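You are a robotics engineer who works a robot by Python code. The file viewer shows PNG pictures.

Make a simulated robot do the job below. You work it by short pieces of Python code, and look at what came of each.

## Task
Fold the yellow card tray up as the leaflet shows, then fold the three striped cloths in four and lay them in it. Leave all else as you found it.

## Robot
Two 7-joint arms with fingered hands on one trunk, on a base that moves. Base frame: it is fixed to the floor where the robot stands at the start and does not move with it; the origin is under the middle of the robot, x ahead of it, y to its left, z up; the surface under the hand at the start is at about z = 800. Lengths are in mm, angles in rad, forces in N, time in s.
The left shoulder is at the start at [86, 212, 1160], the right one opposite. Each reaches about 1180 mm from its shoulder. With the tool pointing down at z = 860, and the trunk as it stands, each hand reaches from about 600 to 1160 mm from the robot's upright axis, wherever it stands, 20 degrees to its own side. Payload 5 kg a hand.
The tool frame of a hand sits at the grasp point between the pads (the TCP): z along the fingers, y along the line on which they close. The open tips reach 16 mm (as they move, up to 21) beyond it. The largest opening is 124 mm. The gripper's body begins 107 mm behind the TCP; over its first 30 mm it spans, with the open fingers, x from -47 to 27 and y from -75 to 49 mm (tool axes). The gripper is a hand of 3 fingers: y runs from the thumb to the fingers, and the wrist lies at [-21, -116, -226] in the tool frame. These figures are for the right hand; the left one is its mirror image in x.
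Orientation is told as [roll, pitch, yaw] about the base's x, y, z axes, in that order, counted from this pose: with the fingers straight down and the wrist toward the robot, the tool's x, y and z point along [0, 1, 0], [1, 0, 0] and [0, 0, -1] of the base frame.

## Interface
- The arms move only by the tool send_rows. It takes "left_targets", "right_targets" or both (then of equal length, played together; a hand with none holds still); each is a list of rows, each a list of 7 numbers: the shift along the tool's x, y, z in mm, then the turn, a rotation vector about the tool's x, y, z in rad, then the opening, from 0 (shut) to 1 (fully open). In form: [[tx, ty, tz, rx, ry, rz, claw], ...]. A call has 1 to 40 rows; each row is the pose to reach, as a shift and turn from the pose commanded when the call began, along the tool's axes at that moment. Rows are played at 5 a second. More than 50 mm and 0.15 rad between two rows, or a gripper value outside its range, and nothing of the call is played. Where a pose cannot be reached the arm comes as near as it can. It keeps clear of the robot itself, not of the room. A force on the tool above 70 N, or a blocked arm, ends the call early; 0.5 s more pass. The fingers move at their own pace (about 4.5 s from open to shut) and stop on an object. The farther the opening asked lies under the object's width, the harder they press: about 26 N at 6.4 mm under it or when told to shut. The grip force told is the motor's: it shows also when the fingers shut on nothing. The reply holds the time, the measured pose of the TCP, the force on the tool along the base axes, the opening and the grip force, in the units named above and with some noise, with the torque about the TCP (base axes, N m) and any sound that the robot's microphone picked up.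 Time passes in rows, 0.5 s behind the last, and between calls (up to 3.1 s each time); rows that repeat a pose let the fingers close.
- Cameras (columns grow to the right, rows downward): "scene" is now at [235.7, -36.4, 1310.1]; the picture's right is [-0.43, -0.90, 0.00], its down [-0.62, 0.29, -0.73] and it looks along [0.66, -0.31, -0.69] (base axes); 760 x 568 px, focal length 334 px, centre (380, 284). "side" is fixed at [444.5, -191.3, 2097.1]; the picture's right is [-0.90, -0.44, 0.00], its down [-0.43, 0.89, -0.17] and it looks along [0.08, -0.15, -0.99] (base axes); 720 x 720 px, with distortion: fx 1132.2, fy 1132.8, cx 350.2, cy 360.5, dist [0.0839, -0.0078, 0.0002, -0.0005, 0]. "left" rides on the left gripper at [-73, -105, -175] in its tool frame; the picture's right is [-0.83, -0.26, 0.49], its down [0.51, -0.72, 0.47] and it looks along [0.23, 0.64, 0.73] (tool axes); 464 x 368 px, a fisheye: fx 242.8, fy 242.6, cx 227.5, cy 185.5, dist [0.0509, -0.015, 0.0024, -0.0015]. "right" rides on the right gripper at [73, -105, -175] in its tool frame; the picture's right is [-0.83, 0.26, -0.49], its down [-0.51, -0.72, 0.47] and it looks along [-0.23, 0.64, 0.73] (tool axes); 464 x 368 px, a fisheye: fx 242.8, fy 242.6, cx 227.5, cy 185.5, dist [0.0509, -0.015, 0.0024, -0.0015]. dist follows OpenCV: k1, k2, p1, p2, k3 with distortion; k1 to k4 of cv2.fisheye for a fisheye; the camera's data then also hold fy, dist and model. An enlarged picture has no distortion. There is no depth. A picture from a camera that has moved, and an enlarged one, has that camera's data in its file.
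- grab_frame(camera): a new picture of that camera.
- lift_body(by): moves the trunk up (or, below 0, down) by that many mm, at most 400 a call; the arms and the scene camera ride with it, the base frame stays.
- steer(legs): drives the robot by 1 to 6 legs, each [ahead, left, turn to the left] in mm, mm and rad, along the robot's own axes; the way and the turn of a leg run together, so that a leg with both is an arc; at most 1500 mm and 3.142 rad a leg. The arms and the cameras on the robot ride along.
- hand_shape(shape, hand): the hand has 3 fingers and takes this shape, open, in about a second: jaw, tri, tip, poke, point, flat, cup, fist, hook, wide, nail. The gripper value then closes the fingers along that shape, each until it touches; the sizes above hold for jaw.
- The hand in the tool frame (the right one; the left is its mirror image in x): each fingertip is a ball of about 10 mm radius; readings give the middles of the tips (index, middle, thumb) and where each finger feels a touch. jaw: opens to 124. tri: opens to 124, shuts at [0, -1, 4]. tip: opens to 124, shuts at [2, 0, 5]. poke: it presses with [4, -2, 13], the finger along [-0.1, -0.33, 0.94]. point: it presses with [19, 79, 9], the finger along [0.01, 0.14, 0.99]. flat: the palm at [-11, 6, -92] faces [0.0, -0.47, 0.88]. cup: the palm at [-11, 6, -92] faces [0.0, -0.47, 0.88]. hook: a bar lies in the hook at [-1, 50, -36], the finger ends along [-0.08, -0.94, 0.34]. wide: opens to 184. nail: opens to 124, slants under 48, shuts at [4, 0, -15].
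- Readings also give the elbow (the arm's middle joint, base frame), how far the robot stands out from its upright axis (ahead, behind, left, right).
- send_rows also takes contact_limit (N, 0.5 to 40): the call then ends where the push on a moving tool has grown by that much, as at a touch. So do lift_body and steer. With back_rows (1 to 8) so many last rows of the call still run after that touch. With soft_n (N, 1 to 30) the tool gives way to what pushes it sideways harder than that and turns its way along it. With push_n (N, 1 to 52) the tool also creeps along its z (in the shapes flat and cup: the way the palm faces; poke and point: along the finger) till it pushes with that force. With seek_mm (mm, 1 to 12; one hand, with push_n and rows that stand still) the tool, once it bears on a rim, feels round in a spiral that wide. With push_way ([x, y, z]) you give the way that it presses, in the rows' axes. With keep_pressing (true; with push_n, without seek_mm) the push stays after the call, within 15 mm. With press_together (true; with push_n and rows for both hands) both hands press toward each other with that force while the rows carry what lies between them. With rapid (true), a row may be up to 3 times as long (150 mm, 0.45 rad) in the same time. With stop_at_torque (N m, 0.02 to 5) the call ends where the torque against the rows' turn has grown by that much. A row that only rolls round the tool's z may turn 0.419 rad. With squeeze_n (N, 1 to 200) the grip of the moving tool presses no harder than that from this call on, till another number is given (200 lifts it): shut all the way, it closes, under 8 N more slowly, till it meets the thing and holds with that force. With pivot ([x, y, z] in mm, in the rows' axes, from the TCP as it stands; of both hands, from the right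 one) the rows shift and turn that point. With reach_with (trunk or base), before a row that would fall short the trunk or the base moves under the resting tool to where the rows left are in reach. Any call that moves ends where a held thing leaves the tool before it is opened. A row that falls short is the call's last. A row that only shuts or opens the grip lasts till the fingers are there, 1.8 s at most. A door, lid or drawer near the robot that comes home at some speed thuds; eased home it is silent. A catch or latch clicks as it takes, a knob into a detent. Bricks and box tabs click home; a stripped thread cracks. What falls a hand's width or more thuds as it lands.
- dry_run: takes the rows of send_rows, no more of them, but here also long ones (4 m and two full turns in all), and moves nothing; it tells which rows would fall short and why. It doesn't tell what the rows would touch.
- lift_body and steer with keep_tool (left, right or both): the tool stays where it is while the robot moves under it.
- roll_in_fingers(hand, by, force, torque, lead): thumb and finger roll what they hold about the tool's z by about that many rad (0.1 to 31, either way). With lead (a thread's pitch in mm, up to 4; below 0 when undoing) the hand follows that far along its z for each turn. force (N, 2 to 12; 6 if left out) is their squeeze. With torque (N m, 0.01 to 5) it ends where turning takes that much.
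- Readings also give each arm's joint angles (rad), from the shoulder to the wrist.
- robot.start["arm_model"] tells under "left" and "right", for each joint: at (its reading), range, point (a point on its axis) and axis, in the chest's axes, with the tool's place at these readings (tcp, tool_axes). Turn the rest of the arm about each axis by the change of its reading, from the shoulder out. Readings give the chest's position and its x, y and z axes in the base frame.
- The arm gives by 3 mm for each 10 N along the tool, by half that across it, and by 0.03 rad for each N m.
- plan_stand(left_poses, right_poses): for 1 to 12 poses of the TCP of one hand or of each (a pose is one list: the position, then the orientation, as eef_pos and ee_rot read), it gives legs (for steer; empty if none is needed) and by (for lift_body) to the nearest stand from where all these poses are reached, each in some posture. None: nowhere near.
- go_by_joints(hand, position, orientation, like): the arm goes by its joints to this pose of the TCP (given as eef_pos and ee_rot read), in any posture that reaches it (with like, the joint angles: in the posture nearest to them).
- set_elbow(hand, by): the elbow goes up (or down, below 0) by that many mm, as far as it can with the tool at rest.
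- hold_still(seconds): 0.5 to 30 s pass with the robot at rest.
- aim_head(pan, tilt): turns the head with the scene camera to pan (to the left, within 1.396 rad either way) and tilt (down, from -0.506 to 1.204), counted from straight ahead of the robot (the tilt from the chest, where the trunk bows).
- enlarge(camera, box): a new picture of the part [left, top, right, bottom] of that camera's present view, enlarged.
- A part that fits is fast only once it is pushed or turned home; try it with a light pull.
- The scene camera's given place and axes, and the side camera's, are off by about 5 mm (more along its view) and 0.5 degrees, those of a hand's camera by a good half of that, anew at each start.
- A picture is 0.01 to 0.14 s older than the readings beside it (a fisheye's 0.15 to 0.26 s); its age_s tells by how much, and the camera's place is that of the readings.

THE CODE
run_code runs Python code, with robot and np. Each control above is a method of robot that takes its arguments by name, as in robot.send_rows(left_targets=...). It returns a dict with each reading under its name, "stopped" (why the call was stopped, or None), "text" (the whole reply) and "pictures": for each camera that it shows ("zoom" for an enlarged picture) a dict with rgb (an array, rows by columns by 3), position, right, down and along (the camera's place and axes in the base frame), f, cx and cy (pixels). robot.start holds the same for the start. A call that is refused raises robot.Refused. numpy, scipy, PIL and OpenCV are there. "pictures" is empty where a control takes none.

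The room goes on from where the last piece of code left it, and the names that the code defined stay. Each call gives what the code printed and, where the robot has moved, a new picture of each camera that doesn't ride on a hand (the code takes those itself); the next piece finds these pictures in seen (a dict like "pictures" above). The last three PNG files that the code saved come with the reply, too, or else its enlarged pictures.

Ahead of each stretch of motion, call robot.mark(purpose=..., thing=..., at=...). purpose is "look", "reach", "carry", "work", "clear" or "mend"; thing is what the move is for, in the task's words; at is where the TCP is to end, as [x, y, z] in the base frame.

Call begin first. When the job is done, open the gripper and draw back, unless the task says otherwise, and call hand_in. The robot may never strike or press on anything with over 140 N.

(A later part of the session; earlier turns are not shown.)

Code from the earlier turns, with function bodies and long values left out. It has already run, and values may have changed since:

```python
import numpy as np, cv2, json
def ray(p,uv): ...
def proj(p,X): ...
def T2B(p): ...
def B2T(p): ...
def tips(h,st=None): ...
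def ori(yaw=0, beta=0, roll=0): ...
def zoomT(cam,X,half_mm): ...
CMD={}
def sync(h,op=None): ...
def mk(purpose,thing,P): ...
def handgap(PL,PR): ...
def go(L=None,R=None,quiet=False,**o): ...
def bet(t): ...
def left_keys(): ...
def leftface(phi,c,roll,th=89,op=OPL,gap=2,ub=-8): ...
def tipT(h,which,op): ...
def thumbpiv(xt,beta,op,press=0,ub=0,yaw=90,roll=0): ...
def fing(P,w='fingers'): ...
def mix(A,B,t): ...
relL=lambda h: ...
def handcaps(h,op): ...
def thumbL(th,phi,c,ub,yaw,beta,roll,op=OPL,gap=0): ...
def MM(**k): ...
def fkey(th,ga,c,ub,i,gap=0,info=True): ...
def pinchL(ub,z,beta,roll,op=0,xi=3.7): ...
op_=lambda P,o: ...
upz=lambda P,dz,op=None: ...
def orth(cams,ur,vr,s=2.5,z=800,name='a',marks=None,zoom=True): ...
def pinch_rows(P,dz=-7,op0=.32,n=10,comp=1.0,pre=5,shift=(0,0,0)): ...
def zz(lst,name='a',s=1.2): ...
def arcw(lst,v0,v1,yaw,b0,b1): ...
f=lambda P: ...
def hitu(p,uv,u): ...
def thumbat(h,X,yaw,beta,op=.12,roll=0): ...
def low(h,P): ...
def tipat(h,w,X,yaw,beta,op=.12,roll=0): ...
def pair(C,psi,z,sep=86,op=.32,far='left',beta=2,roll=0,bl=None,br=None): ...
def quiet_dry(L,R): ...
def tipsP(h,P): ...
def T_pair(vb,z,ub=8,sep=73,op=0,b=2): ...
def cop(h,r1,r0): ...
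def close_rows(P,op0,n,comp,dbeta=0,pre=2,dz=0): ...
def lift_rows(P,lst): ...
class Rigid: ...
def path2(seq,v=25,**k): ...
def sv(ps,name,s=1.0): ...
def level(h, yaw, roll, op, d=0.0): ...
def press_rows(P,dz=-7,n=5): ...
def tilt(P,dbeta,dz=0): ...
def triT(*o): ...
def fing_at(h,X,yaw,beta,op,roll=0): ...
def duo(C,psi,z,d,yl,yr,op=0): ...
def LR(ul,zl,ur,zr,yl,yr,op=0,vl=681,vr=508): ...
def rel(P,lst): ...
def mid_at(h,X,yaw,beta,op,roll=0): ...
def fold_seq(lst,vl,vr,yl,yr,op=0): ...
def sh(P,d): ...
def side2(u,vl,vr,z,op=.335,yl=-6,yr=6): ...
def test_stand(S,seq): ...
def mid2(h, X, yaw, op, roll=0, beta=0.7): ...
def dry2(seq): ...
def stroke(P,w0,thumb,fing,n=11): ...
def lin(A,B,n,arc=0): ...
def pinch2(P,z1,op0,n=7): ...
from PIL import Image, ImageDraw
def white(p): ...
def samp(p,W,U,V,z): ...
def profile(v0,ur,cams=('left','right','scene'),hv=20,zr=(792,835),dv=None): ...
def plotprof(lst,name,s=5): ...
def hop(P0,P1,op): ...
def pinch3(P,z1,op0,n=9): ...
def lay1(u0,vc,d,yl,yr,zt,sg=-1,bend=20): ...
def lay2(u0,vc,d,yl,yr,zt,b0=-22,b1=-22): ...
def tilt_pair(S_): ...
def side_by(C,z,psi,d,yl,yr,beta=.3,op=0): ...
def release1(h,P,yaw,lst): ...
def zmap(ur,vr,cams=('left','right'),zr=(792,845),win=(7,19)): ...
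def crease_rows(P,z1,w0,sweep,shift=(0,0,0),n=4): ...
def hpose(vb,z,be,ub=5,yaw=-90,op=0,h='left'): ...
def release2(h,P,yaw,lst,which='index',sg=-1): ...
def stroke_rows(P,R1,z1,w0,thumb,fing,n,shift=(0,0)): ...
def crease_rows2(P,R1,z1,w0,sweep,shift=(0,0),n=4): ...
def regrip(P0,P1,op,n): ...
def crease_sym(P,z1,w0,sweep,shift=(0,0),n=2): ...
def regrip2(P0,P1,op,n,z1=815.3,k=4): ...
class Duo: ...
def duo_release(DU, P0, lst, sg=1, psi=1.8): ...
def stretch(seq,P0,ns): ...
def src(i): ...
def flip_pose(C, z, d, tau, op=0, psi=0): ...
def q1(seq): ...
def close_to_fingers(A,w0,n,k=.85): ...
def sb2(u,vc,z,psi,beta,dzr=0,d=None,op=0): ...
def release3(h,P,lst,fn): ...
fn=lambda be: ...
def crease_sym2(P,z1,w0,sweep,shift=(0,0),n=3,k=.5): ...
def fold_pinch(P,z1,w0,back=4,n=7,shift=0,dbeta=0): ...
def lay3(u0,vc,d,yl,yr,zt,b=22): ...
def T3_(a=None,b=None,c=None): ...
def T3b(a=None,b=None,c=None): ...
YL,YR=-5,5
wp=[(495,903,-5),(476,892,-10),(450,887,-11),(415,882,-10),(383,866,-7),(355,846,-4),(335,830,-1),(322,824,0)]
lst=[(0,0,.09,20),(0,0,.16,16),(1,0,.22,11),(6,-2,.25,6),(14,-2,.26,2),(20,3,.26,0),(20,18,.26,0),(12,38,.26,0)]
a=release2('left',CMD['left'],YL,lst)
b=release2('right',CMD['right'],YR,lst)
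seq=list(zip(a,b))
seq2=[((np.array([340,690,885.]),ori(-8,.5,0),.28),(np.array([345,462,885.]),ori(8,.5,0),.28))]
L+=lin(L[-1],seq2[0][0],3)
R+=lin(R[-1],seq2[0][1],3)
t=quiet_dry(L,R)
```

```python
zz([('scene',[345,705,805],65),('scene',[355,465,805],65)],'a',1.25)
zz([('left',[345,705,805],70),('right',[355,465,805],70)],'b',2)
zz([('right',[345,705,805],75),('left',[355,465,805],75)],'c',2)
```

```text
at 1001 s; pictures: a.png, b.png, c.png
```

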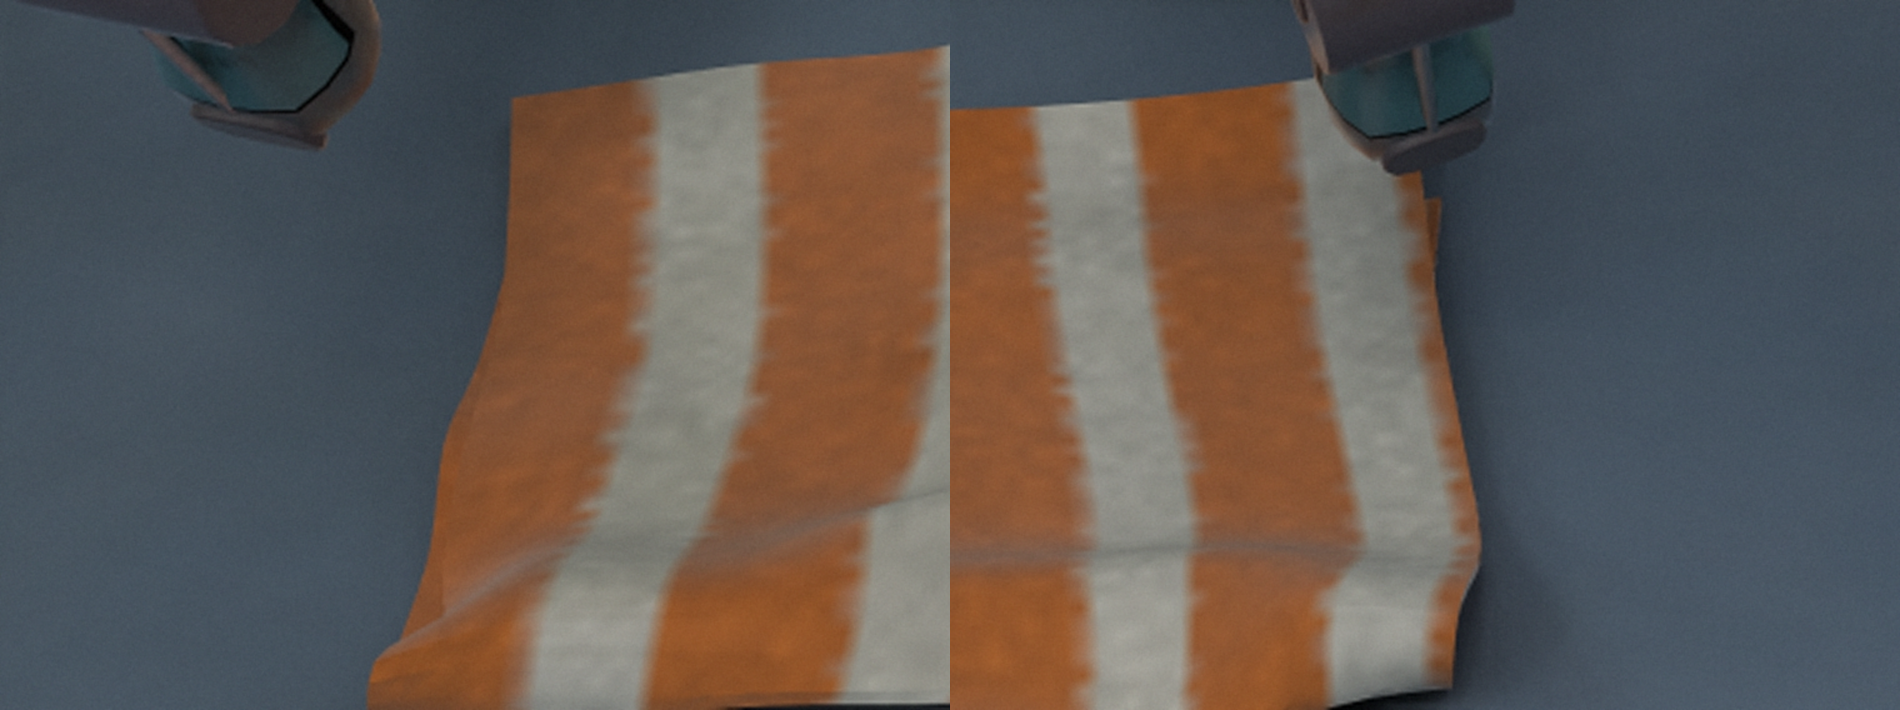

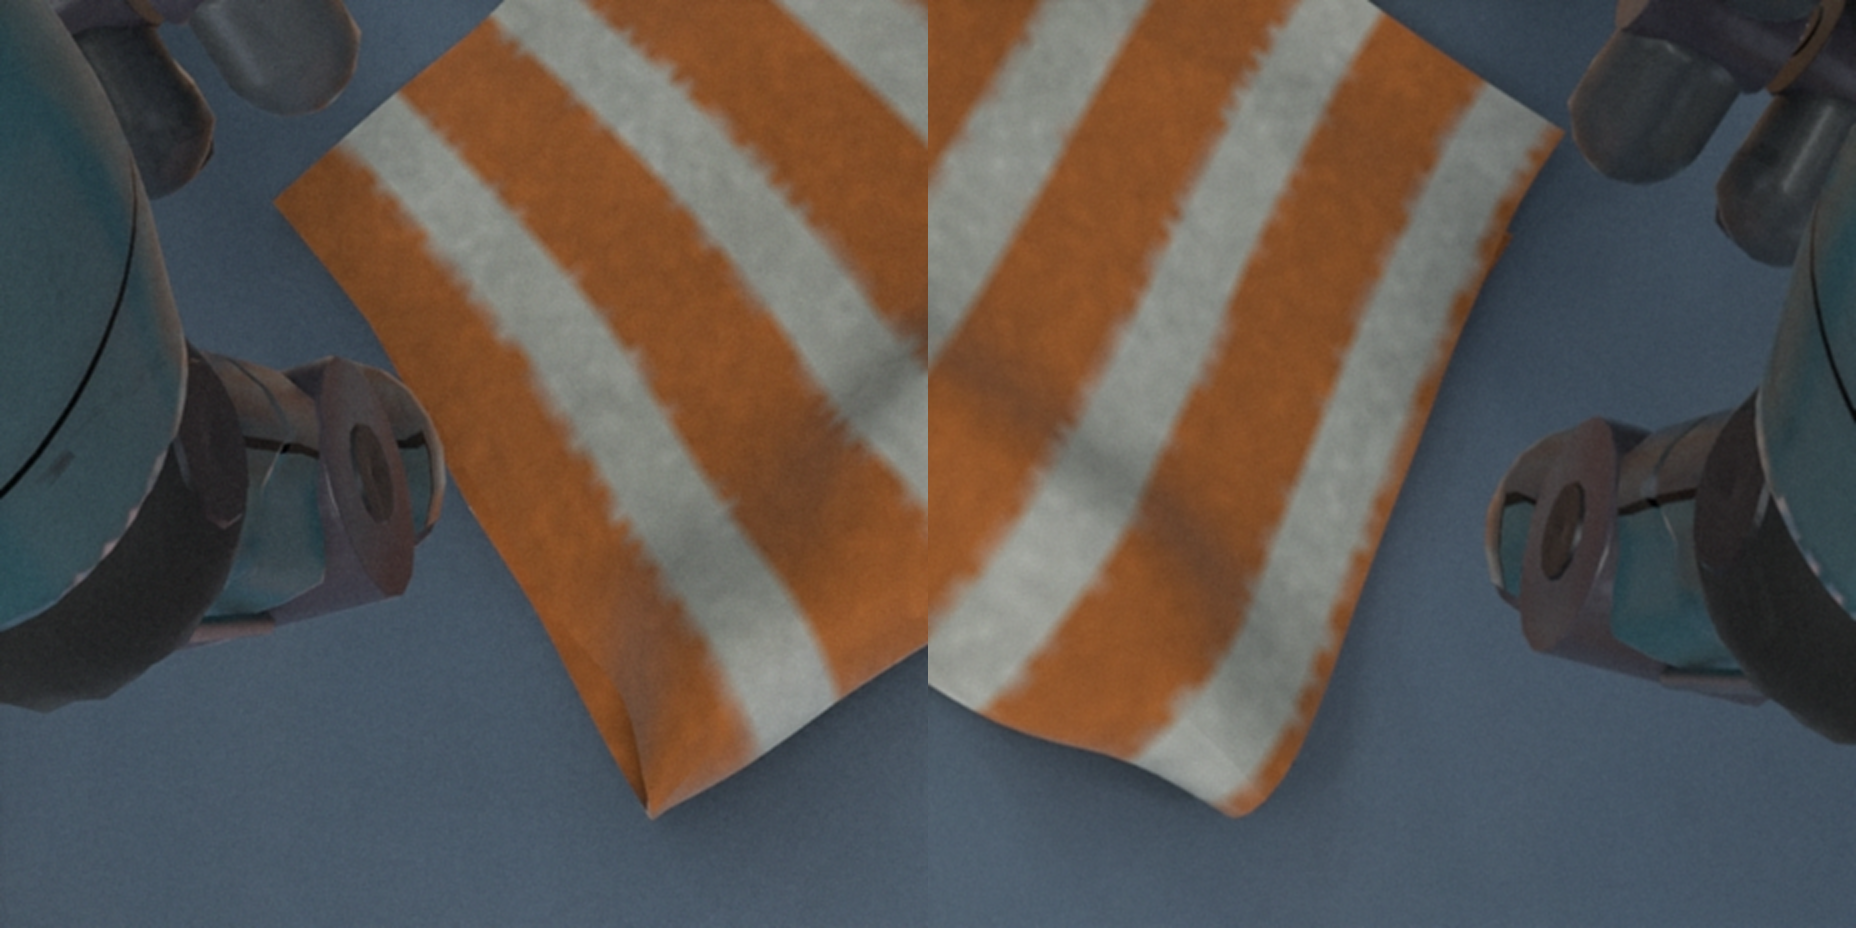

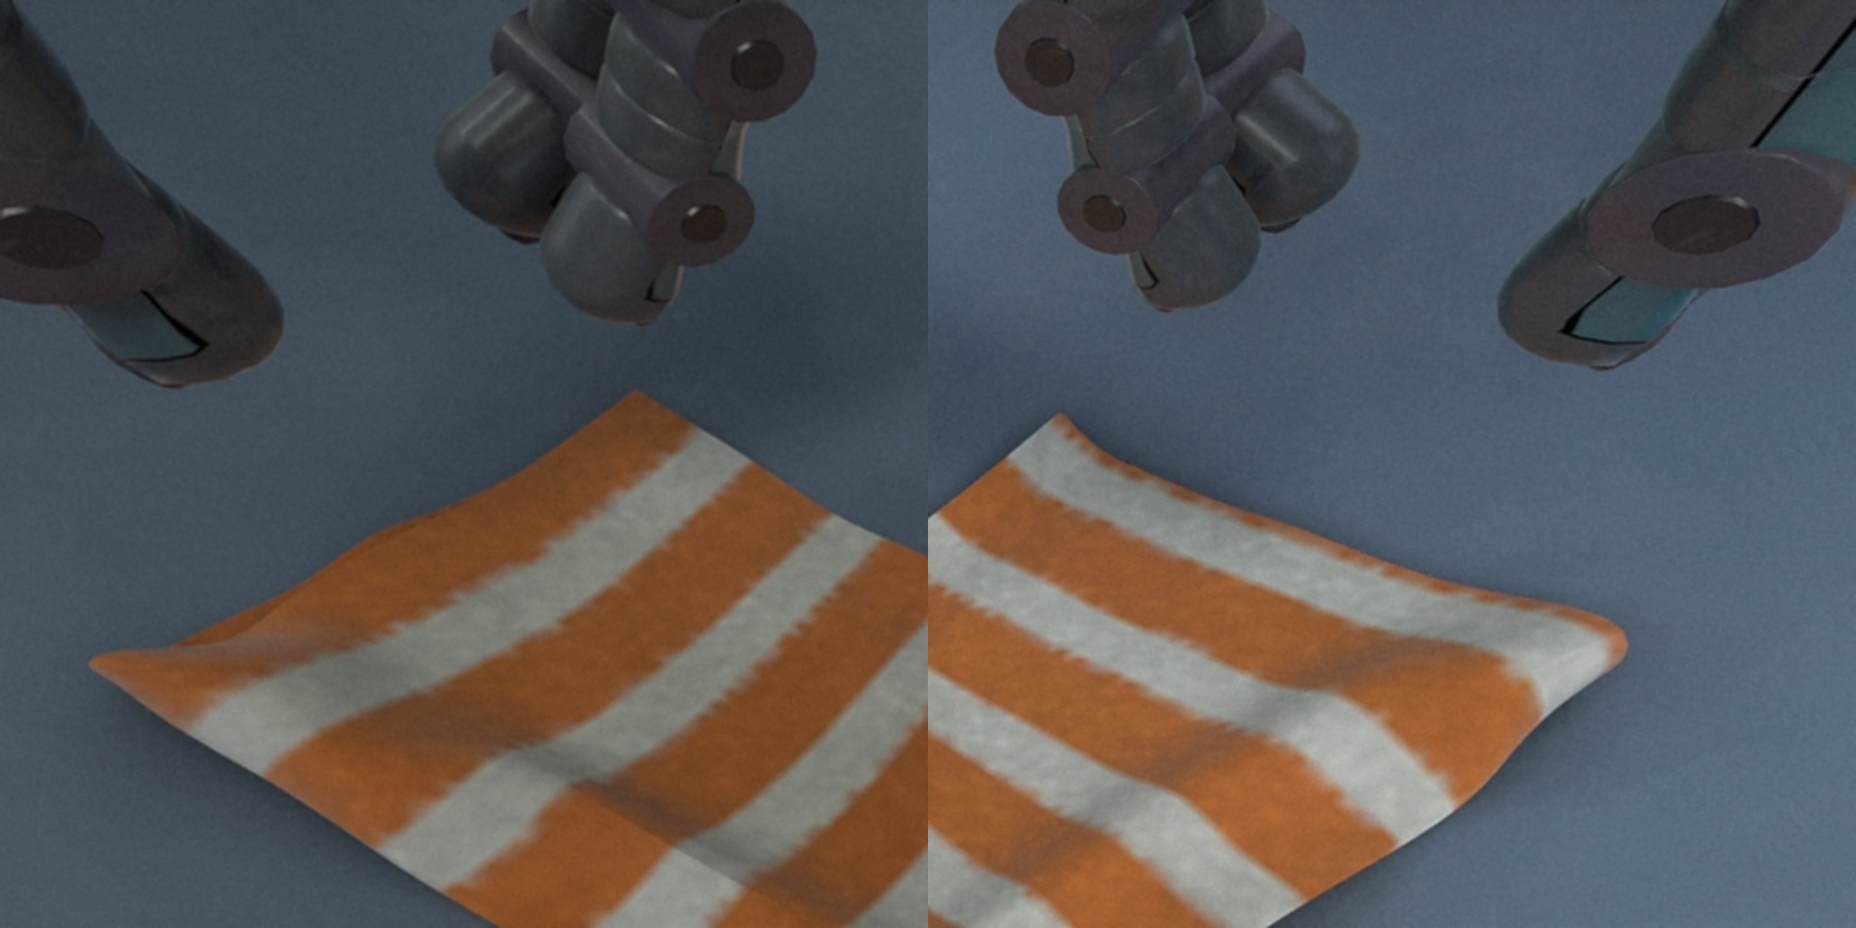

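```python
import cv2
from scipy import ndimage as ndi
pl_=zoomT('left',[360,590,805],150); pr_=zoomT('right',[360,570,805],150); ps=zoomT('scene',[360,585,805],160)
def ortho_raw(p,z,ur,vr,s):
    us=np.arange(ur[1],ur[0],-1/s); vs=np.arange(vr[1],vr[0],-1/s)
    U,V=np.meshgrid(us,vs,indexing='ij'); X=np.stack([U.ravel(),V.ravel(),np.full(U.size,z)],1)
    uv=proj(p,T2B(X)).astype(np.float32).reshape(*U.shape,2)
    return cv2.remap(p['rgb'],uv[...,0],uv[...,1],cv2.INTER_LINEAR)
def feat(im):
    f=im.astype(np.float32)+1; r=(f[...,0]-f[...,2])/(f[...,0]+f[...,2]); return np.clip(r,-.2,.5)
def sweep(pa,pb,ur,vr,s=1.5,zs=np.arange(790,840,1.),sig=(2,9)):
    C=[]
    for z in zs:
        a=feat(ortho_raw(pa,z,ur,vr,s)); b=feat(ortho_raw(pb,z,ur,vr,s))
        C.append(ndi.gaussian_filter((a-b)**2,(sig[0]*s,sig[1]*s)))
    C=np.array(C); return zs[C.argmin(0)],C
ur,vr=(270,440),(440,730)
Z,C=sweep(pl_,pr_,ur,vr,zs=np.arange(795,826,.5))
col=cv2.applyColorMap(np.clip((Z-795)*8,0,255).astype(np.uint8),cv2.COLORMAP_JET)[...,::-1]
im=np.hstack([col,ortho_raw(pl_,805,ur,vr,1.5)]); Image.fromarray(cv2.resize(im,None,fx=2,fy=2)).save('a.png')
for v in range(700,460,-25):
    j=int((vr[1]-v)*1.5); print(v,[float(Z[int((ur[1]-u)*1.5),j]) for u in range(290,425,10)])
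```

```text
700 [805.0, 801.0, 800.0, 799.5, 801.0, 800.0, 798.5, 797.5, 799.0, 799.5, 799.5, 800.0, 800.0, 795.0]
675 [810.5, 809.5, 804.5, 800.5, 799.5, 799.0, 798.5, 799.0, 799.5, 799.5, 800.0, 799.5, 804.5, 795.0]
650 [805.5, 809.5, 807.5, 801.0, 799.0, 799.0, 799.5, 800.5, 801.0, 800.5, 800.0, 799.5, 820.0, 809.5]
625 [800.0, 803.0, 808.5, 803.0, 799.5, 799.0, 799.0, 799.5, 800.5, 802.0, 801.5, 800.0, 824.0, 825.5]
600 [800.0, 801.5, 807.5, 805.0, 800.0, 799.5, 800.0, 799.5, 800.5, 802.5, 802.5, 801.0, 825.5, 825.5]
575 [803.0, 803.0, 806.5, 806.0, 800.5, 799.5, 800.0, 800.5, 801.0, 803.0, 803.5, 801.5, 802.5, 818.0]
550 [806.5, 804.5, 806.0, 806.0, 800.5, 799.0, 799.5, 800.0, 800.0, 800.5, 801.0, 800.5, 803.5, 817.5]
525 [805.0, 803.5, 806.5, 806.0, 800.5, 799.0, 799.0, 799.0, 799.5, 800.5, 801.0, 800.5, 804.5, 818.0]
500 [804.0, 804.5, 808.0, 805.5, 800.0, 799.5, 799.0, 799.0, 799.5, 801.0, 801.5, 801.0, 804.5, 825.5]
475 [812.0, 814.0, 808.5, 803.0, 800.5, 800.0, 800.0, 800.0, 800.0, 800.0, 799.0, 800.5, 805.0, 825.5]
at 1001 s; pictures: a.png
```

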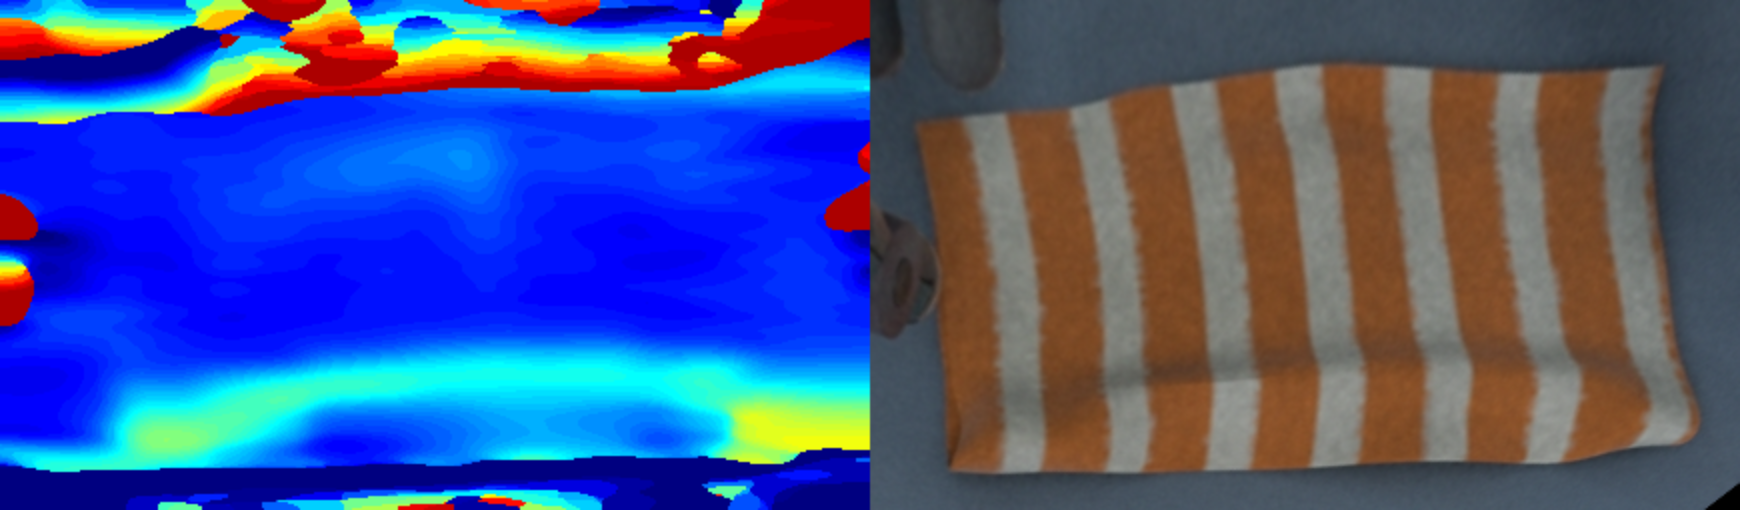

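```python
sR=zoomT('scene',[355,465,805],65); sL=zoomT('scene',[345,705,805],65)
lL=zoomT('left',[345,705,805],70); rR=zoomT('right',[355,465,805],70); rL=zoomT('right',[345,705,805],75); lR=zoomT('left',[355,465,805],75)
f=lambda x,y,k,o=0: np.array([x-o,y])/k
print('B right',triT((rR,f(1563,131,2,928)),(lR,f(1060,412,2,928))))
print('A right',triT((rR,f(1510,236,2,928)),(sR,f(1441,200,1.25,950))))
print('B left',triT((lL,f(275,202,2)),(rL,f(638,391,2)),(sL,f(513,99,1.25))))
print('fold left',triT((lL,f(652,818,2)),(rL,f(90,663,2))))
print('fold right',triT((rR,f(1243,817,2,928)),(lR,f(1627,648,2,928))))
def onz(p,uv,z):
    d=ray(p,uv) if 'ray' in globals() else None
    return d
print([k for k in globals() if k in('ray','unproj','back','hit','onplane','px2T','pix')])
orth(['left','right'],(270,440),(440,730),3.2,801,'a',zoom=True)
```

```text
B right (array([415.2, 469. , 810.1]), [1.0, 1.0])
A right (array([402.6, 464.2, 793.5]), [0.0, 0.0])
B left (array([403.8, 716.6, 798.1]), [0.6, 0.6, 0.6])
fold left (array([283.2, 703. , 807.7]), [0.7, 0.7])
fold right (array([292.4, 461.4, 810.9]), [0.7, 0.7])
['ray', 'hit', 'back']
at 1001 s; pictures: a.png
```

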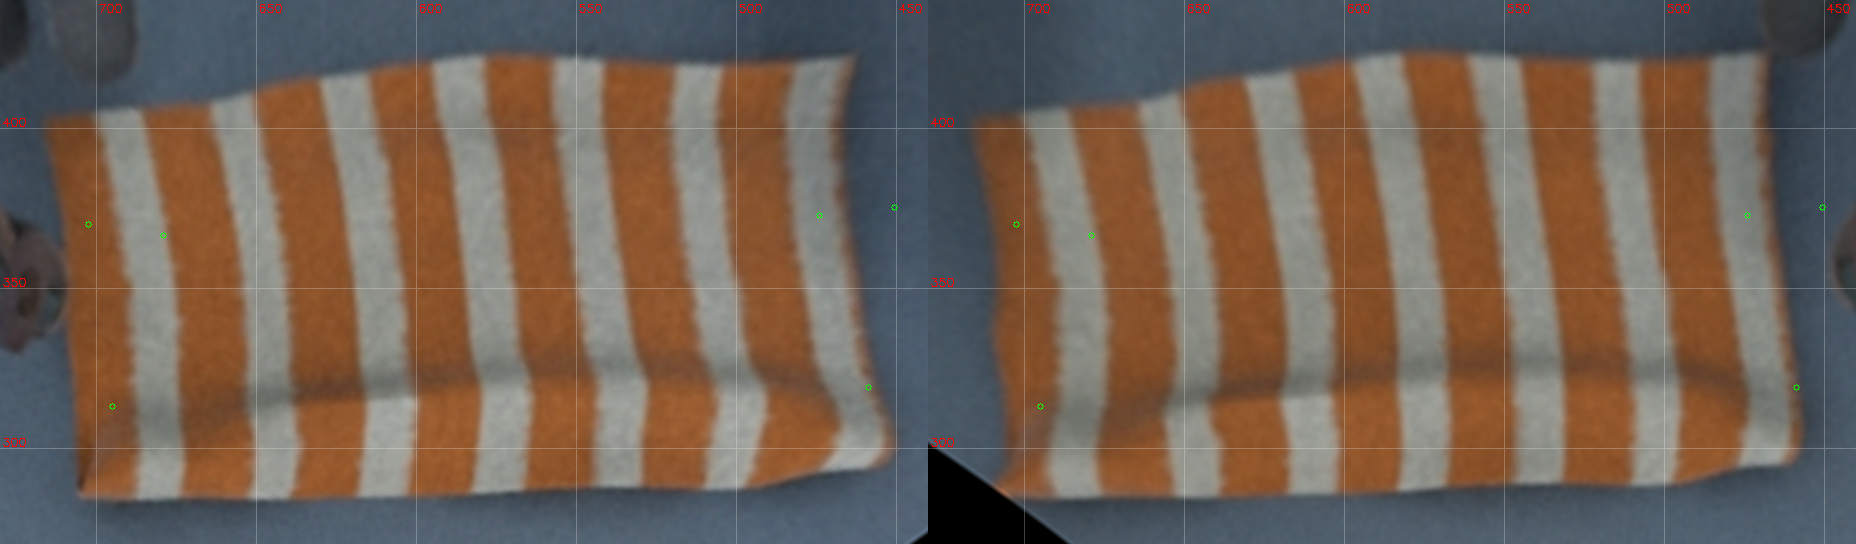

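```python
idx=[i for i in range(407) if 'regrip2(' in src(i) and 'inspect' not in src(i)]
print(idx)
i0=idx[-1]
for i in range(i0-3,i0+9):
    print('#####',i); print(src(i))
```

```text
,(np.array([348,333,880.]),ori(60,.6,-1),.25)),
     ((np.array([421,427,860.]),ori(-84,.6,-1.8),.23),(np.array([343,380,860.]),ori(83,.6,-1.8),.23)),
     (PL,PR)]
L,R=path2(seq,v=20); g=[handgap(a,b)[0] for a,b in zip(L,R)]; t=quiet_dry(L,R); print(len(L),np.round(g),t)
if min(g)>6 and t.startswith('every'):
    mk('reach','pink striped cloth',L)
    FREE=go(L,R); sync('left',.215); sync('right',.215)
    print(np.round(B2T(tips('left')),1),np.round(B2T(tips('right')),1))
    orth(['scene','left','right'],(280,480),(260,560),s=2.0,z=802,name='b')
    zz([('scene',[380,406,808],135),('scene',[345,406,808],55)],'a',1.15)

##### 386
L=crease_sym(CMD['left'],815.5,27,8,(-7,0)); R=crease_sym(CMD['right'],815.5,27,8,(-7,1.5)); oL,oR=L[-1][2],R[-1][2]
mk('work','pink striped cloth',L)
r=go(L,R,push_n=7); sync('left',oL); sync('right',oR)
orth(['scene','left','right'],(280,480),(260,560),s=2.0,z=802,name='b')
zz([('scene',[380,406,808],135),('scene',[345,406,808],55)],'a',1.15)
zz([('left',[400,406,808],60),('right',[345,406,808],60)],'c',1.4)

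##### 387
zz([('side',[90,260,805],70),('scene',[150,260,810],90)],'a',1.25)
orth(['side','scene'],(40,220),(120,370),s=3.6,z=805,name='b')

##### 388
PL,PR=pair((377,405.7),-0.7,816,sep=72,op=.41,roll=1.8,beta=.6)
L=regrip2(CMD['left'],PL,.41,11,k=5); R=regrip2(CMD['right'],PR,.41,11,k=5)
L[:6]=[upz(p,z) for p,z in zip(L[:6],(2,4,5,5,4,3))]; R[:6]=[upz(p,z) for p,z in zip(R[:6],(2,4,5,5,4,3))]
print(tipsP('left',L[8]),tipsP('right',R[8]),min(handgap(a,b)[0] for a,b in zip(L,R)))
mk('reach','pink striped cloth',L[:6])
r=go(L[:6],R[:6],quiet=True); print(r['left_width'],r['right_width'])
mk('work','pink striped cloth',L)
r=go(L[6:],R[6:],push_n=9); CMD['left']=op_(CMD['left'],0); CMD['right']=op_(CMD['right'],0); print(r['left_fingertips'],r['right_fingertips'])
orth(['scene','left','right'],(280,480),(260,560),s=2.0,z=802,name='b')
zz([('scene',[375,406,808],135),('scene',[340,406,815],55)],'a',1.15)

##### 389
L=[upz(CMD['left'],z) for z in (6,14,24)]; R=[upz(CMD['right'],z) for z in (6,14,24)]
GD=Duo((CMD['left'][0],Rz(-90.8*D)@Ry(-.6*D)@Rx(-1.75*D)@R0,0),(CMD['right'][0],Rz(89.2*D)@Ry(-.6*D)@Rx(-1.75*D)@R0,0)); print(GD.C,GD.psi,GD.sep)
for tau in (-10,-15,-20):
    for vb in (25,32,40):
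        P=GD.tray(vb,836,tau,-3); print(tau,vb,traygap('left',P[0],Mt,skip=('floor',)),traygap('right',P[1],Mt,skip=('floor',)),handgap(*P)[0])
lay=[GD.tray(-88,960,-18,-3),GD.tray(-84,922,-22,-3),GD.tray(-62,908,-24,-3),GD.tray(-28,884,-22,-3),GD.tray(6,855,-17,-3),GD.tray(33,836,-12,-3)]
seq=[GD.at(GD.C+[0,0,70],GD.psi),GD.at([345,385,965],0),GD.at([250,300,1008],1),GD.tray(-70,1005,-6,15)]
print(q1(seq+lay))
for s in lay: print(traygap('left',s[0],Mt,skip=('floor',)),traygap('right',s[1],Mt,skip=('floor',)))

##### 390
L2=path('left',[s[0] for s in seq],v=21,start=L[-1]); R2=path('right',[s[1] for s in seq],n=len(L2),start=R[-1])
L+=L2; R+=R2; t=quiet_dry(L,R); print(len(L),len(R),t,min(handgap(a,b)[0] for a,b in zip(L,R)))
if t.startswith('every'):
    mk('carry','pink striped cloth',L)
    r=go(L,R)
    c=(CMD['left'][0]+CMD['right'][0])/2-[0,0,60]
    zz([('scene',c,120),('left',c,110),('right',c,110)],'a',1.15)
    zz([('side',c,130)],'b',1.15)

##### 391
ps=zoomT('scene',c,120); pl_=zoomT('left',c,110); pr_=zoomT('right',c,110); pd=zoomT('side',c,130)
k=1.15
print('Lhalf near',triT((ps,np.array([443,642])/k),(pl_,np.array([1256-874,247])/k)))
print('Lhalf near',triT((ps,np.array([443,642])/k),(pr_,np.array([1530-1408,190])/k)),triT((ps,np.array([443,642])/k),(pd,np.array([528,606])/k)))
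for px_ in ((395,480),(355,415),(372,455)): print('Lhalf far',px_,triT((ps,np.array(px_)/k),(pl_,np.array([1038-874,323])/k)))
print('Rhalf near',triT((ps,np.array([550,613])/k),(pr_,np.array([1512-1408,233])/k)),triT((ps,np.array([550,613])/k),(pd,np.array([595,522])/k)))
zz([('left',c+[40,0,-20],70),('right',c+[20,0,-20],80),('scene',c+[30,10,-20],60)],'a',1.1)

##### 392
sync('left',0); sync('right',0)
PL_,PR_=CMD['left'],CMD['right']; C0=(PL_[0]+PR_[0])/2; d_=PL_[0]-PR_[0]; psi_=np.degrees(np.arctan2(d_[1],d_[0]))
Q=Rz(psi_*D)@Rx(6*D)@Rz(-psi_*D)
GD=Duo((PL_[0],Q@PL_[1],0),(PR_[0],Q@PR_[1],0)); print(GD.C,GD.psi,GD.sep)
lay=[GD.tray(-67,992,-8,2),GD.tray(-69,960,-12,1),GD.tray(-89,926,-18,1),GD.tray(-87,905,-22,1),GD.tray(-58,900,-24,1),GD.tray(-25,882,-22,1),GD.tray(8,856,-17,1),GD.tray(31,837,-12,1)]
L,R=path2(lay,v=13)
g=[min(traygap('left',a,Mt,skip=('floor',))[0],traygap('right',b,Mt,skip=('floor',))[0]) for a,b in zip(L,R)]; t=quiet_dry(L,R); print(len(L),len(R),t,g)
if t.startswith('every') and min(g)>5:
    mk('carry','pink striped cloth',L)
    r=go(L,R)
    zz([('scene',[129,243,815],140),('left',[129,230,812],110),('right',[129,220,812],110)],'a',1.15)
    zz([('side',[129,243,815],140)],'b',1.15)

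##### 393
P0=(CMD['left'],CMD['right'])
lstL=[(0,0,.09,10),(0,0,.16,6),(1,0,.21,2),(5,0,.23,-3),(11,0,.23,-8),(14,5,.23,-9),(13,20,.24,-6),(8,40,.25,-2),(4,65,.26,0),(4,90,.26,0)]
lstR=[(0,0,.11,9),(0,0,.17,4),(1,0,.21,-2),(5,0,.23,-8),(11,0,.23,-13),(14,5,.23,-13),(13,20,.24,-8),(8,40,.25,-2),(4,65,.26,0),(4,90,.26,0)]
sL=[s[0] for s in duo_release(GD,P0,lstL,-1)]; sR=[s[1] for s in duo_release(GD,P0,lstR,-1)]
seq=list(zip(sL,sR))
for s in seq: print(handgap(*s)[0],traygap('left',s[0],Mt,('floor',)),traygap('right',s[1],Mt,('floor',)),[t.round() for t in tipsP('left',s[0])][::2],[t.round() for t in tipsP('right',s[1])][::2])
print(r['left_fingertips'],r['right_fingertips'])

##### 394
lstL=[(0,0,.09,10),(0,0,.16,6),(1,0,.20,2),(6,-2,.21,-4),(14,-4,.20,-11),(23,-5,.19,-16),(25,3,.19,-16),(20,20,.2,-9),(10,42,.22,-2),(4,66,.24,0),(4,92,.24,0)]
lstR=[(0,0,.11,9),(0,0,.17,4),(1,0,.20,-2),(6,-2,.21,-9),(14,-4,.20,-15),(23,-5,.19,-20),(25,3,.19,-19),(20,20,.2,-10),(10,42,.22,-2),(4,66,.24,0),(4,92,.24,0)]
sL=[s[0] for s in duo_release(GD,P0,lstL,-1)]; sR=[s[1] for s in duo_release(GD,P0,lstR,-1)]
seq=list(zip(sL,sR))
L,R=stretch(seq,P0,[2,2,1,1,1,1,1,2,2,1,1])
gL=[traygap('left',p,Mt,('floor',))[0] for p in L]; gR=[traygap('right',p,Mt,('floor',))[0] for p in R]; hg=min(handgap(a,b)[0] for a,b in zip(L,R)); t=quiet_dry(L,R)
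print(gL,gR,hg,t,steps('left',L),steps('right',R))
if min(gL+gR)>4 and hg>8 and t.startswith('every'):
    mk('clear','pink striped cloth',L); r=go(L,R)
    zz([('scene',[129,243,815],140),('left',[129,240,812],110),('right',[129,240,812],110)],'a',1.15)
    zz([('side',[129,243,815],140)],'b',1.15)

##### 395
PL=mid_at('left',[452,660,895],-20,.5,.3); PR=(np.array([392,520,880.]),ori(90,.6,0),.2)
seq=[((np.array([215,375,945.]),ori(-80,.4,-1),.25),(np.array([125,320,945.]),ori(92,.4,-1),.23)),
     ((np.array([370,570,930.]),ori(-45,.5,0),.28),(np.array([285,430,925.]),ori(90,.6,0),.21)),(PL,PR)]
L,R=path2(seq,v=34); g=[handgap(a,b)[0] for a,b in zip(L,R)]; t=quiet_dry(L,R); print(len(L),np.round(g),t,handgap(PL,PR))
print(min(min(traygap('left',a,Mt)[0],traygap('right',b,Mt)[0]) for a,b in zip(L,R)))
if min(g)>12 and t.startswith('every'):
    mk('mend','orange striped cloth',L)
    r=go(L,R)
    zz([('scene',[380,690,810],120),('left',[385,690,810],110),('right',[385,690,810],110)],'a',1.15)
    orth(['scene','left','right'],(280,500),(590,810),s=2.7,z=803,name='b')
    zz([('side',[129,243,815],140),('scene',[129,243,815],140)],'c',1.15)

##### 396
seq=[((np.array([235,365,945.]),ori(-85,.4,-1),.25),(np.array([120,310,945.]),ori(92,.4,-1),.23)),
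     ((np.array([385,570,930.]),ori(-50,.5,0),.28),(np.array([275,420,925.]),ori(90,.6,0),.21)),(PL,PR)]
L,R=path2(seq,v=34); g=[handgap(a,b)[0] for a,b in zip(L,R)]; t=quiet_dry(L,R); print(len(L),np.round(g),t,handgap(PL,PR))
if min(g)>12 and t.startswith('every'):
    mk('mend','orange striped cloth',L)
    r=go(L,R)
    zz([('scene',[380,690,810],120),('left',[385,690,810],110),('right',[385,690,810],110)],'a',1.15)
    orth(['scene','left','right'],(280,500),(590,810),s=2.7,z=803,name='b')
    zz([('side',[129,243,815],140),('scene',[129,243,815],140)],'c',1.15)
at 1001 s; pictures: none, as the robot has not moved
```

```python
PL,PR=pair((348,585.5),4,827,sep=73,op=.215,roll=1.8,beta=.6)
print(tipsP('left',PL),tipsP('right',PR),handgap(PL,PR))
seq=[((np.array([376,645,878.]),ori(-56,.6,-1),.25),(np.array([316,510,880.]),ori(62,.6,-1),.25)),
     ((np.array([382,610,860.]),ori(-80,.6,-1.8),.23),(np.array([309,557,860.]),ori(87,.6,-1.8),.23)),
     (PL,PR)]
L,R=path2(seq,v=20); g=[handgap(a,b)[0] for a,b in zip(L,R)]; t=quiet_dry(L,R); print(len(L),np.round(g),t)
G_=Duo(op_(PL,0),op_(PR,0))
print(q1(seq+[G_.at(G_.C+[0,0,70],4),G_.at([310,520,965],3),G_.at([220,400,1008],2),G_.tray(70,1005,6,15),G_.tray(89,936,18,1),G_.tray(-31,847,12,1)]))
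```

```text
[array([374.2, 564.1, 822.6]), array([398.4, 565.6, 821.9]), array([379.6, 611.8, 823.1])] [array([298.5, 605.3, 822.1]), array([322.6, 607.2, 822.8]), array([310.4, 558.7, 823.1])] (np.float64(17.9), 'palm', 'palm')
16 [ 68.  85. 107. 124. 107.  92.  76.  56.  39.  25.  18.  21.  22.  17.  19.  18.] every row is in reach
every row is in reach
at 1001 s; pictures: scene, side
```

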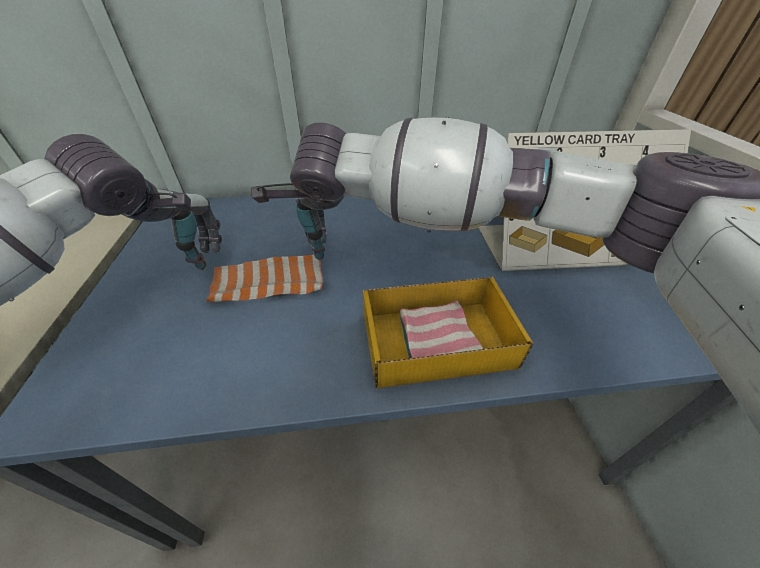

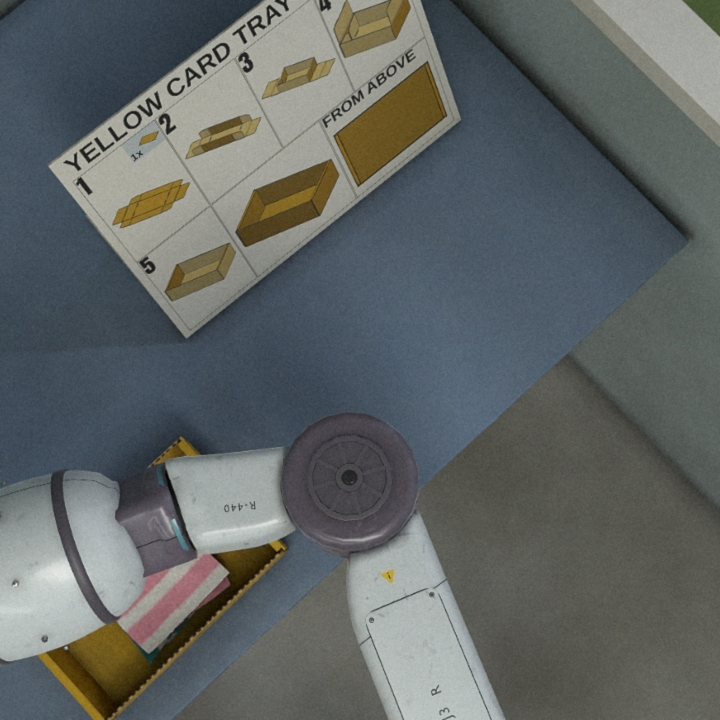

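```python
mk('reach','orange striped cloth',L)
FREE=go(L,R); sync('left',.215); sync('right',.215)
print(np.round(B2T(tips('left')),1),np.round(B2T(tips('right')),1))
orth(['scene','left','right'],(250,450),(440,740),s=2.0,z=802,name='b')
zz([('scene',[350,585,808],135),('scene',[320,585,808],55)],'a',1.15)
zz([('left',[380,586,808],60),('right',[315,583,808],60)],'c',1.8)
```

```text
t 1004.5 stopped None
  left T [381.17 587.33 826.6 ] rpy [ -1.78  -0.86 -85.9 ] F [-0.46 -0.2  -0.1 ] w 27.8 g 0.0 elb [ -12.  865. 1016.]
  right T [310.33 582.62 826.9 ] rpy [-1.95 -0.92 94.12] F [-0.74 -0.31 -0.7 ] w 27.3 g 0.1 elb [  55.  119. 1057.]
   > left joints allow a turn about the tool's z of: [1.745, -1.571]
   > right joints allow a turn about the tool's z of: [1.92, -1.396]
[[374.7 563.6 822. ]
 [398.7 564.  821.9]
 [379.  611.1 822.4]] [[301.  605.8 821.7]
 [324.6 608.  823.1]
 [312.4 557.7 822.8]]
at 1004 s; pictures: scene, side, b.png, a.png, c.png
```

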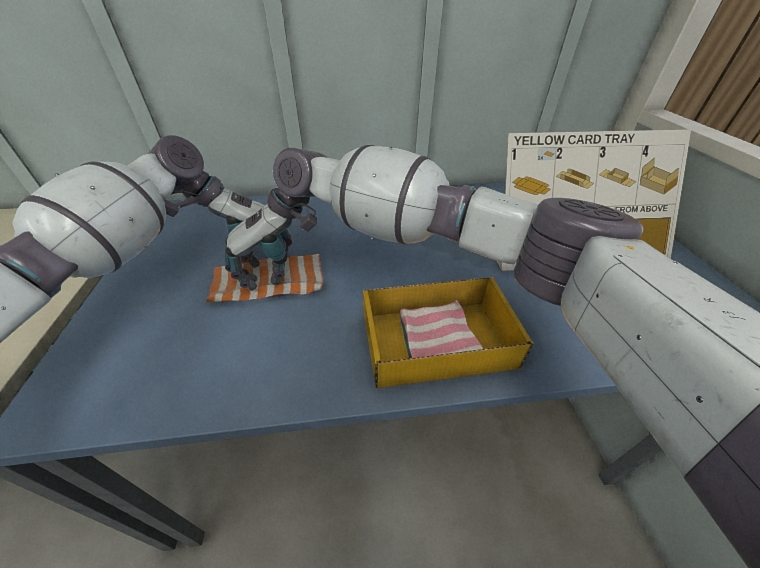

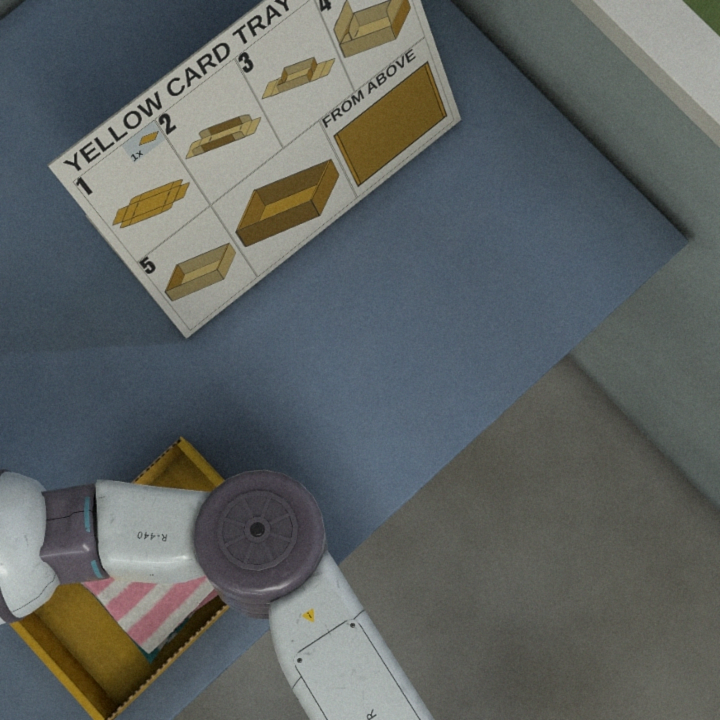

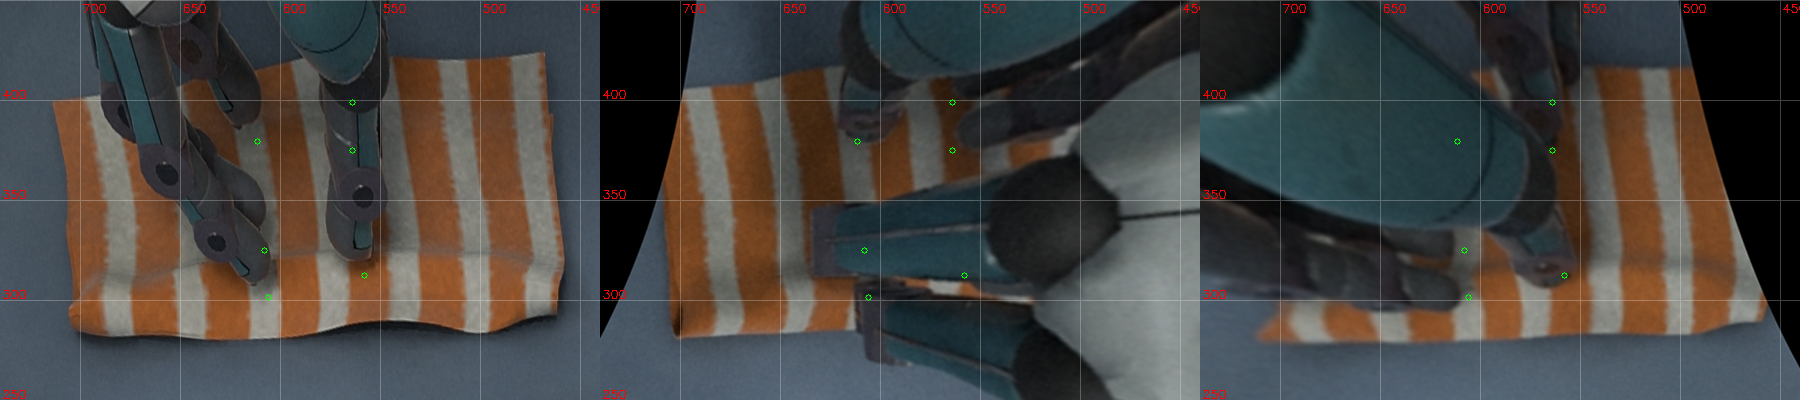

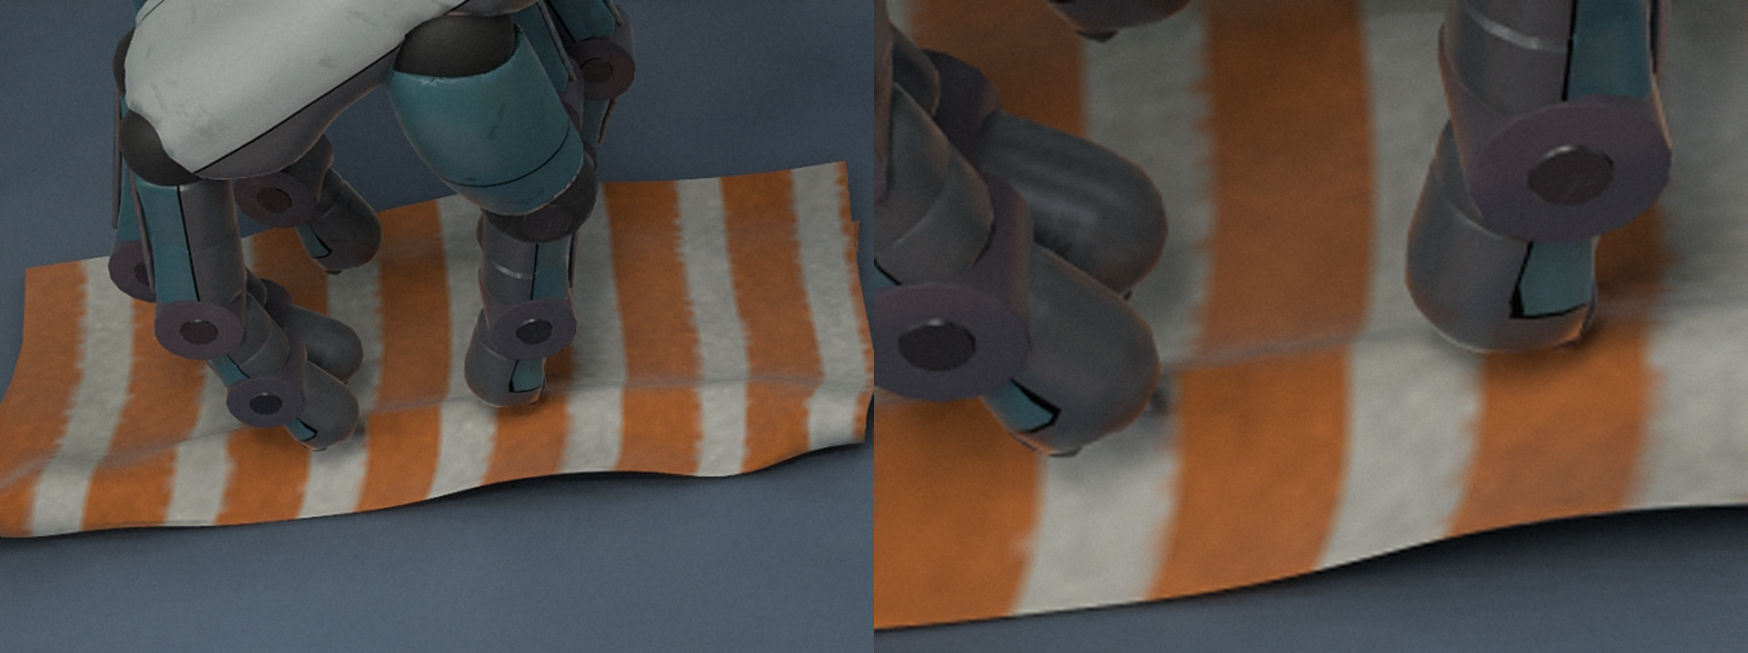

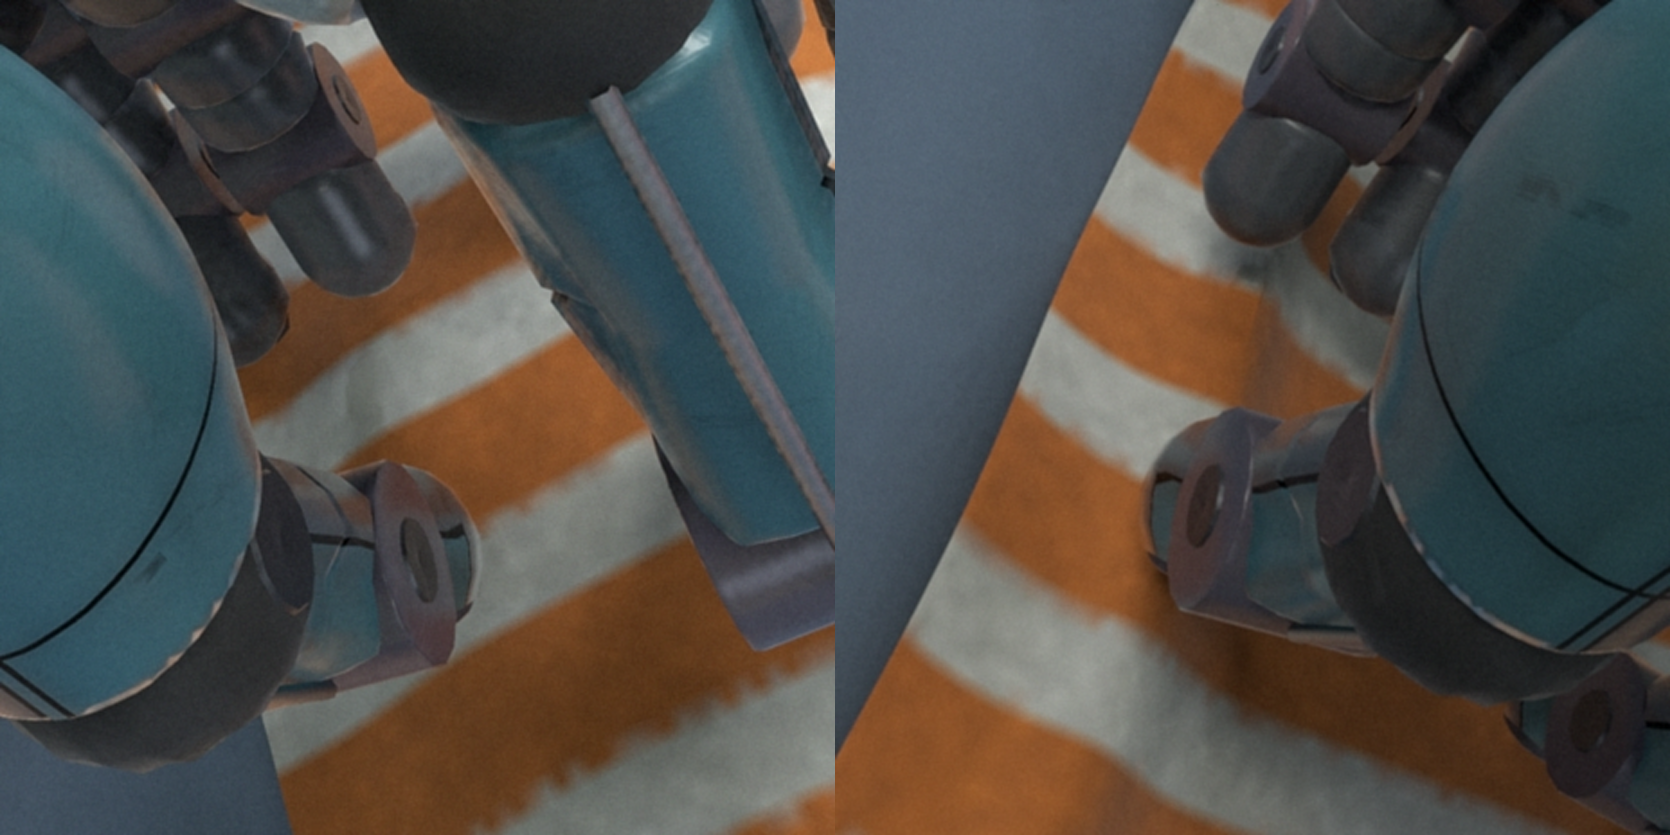

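```python
L=crease_sym(CMD['left'],815.5,27,8,(0,0.5)); R=crease_sym(CMD['right'],815.5,27,8,(0,-1.5)); oL,oR=L[-1][2],R[-1][2]
mk('work','orange striped cloth',L)
r=go(L,R,push_n=7); sync('left',oL); sync('right',oR)
orth(['scene','left','right'],(250,450),(440,740),s=2.0,z=802,name='b')
zz([('scene',[350,585,808],135),('scene',[320,585,808],55)],'a',1.15)
zz([('left',[380,586,808],60),('right',[315,583,808],60)],'c',1.8)
```

```text
t 1007.9 stopped stopped in row 10 (left hand): the held thing left the tool; the commanded pose is now the measured one
  left T [382.17 588.3  824.4 ] rpy [ -1.78  -0.86 -85.79] F [-0.08  0.18 -0.3 ] w 17.4 g 0.1 elb [ -12.  864. 1013.]
  right T [311.15 582.21 823.  ] rpy [-2.01 -0.57 94.01] F [-0.54 -0.01 -0.7 ] w 19.4 g 0.1 elb [  55.  120. 1053.]
   > left joints allow a turn about the tool's z of: [1.745, -1.571]
   > right joints allow a turn about the tool's z of: [1.92, -1.396]
   > stopped in row 10 (left hand): the held thing left the tool; the commanded pose is now the measured one
at 1008 s; pictures: scene, side, b.png, a.png, c.png
```

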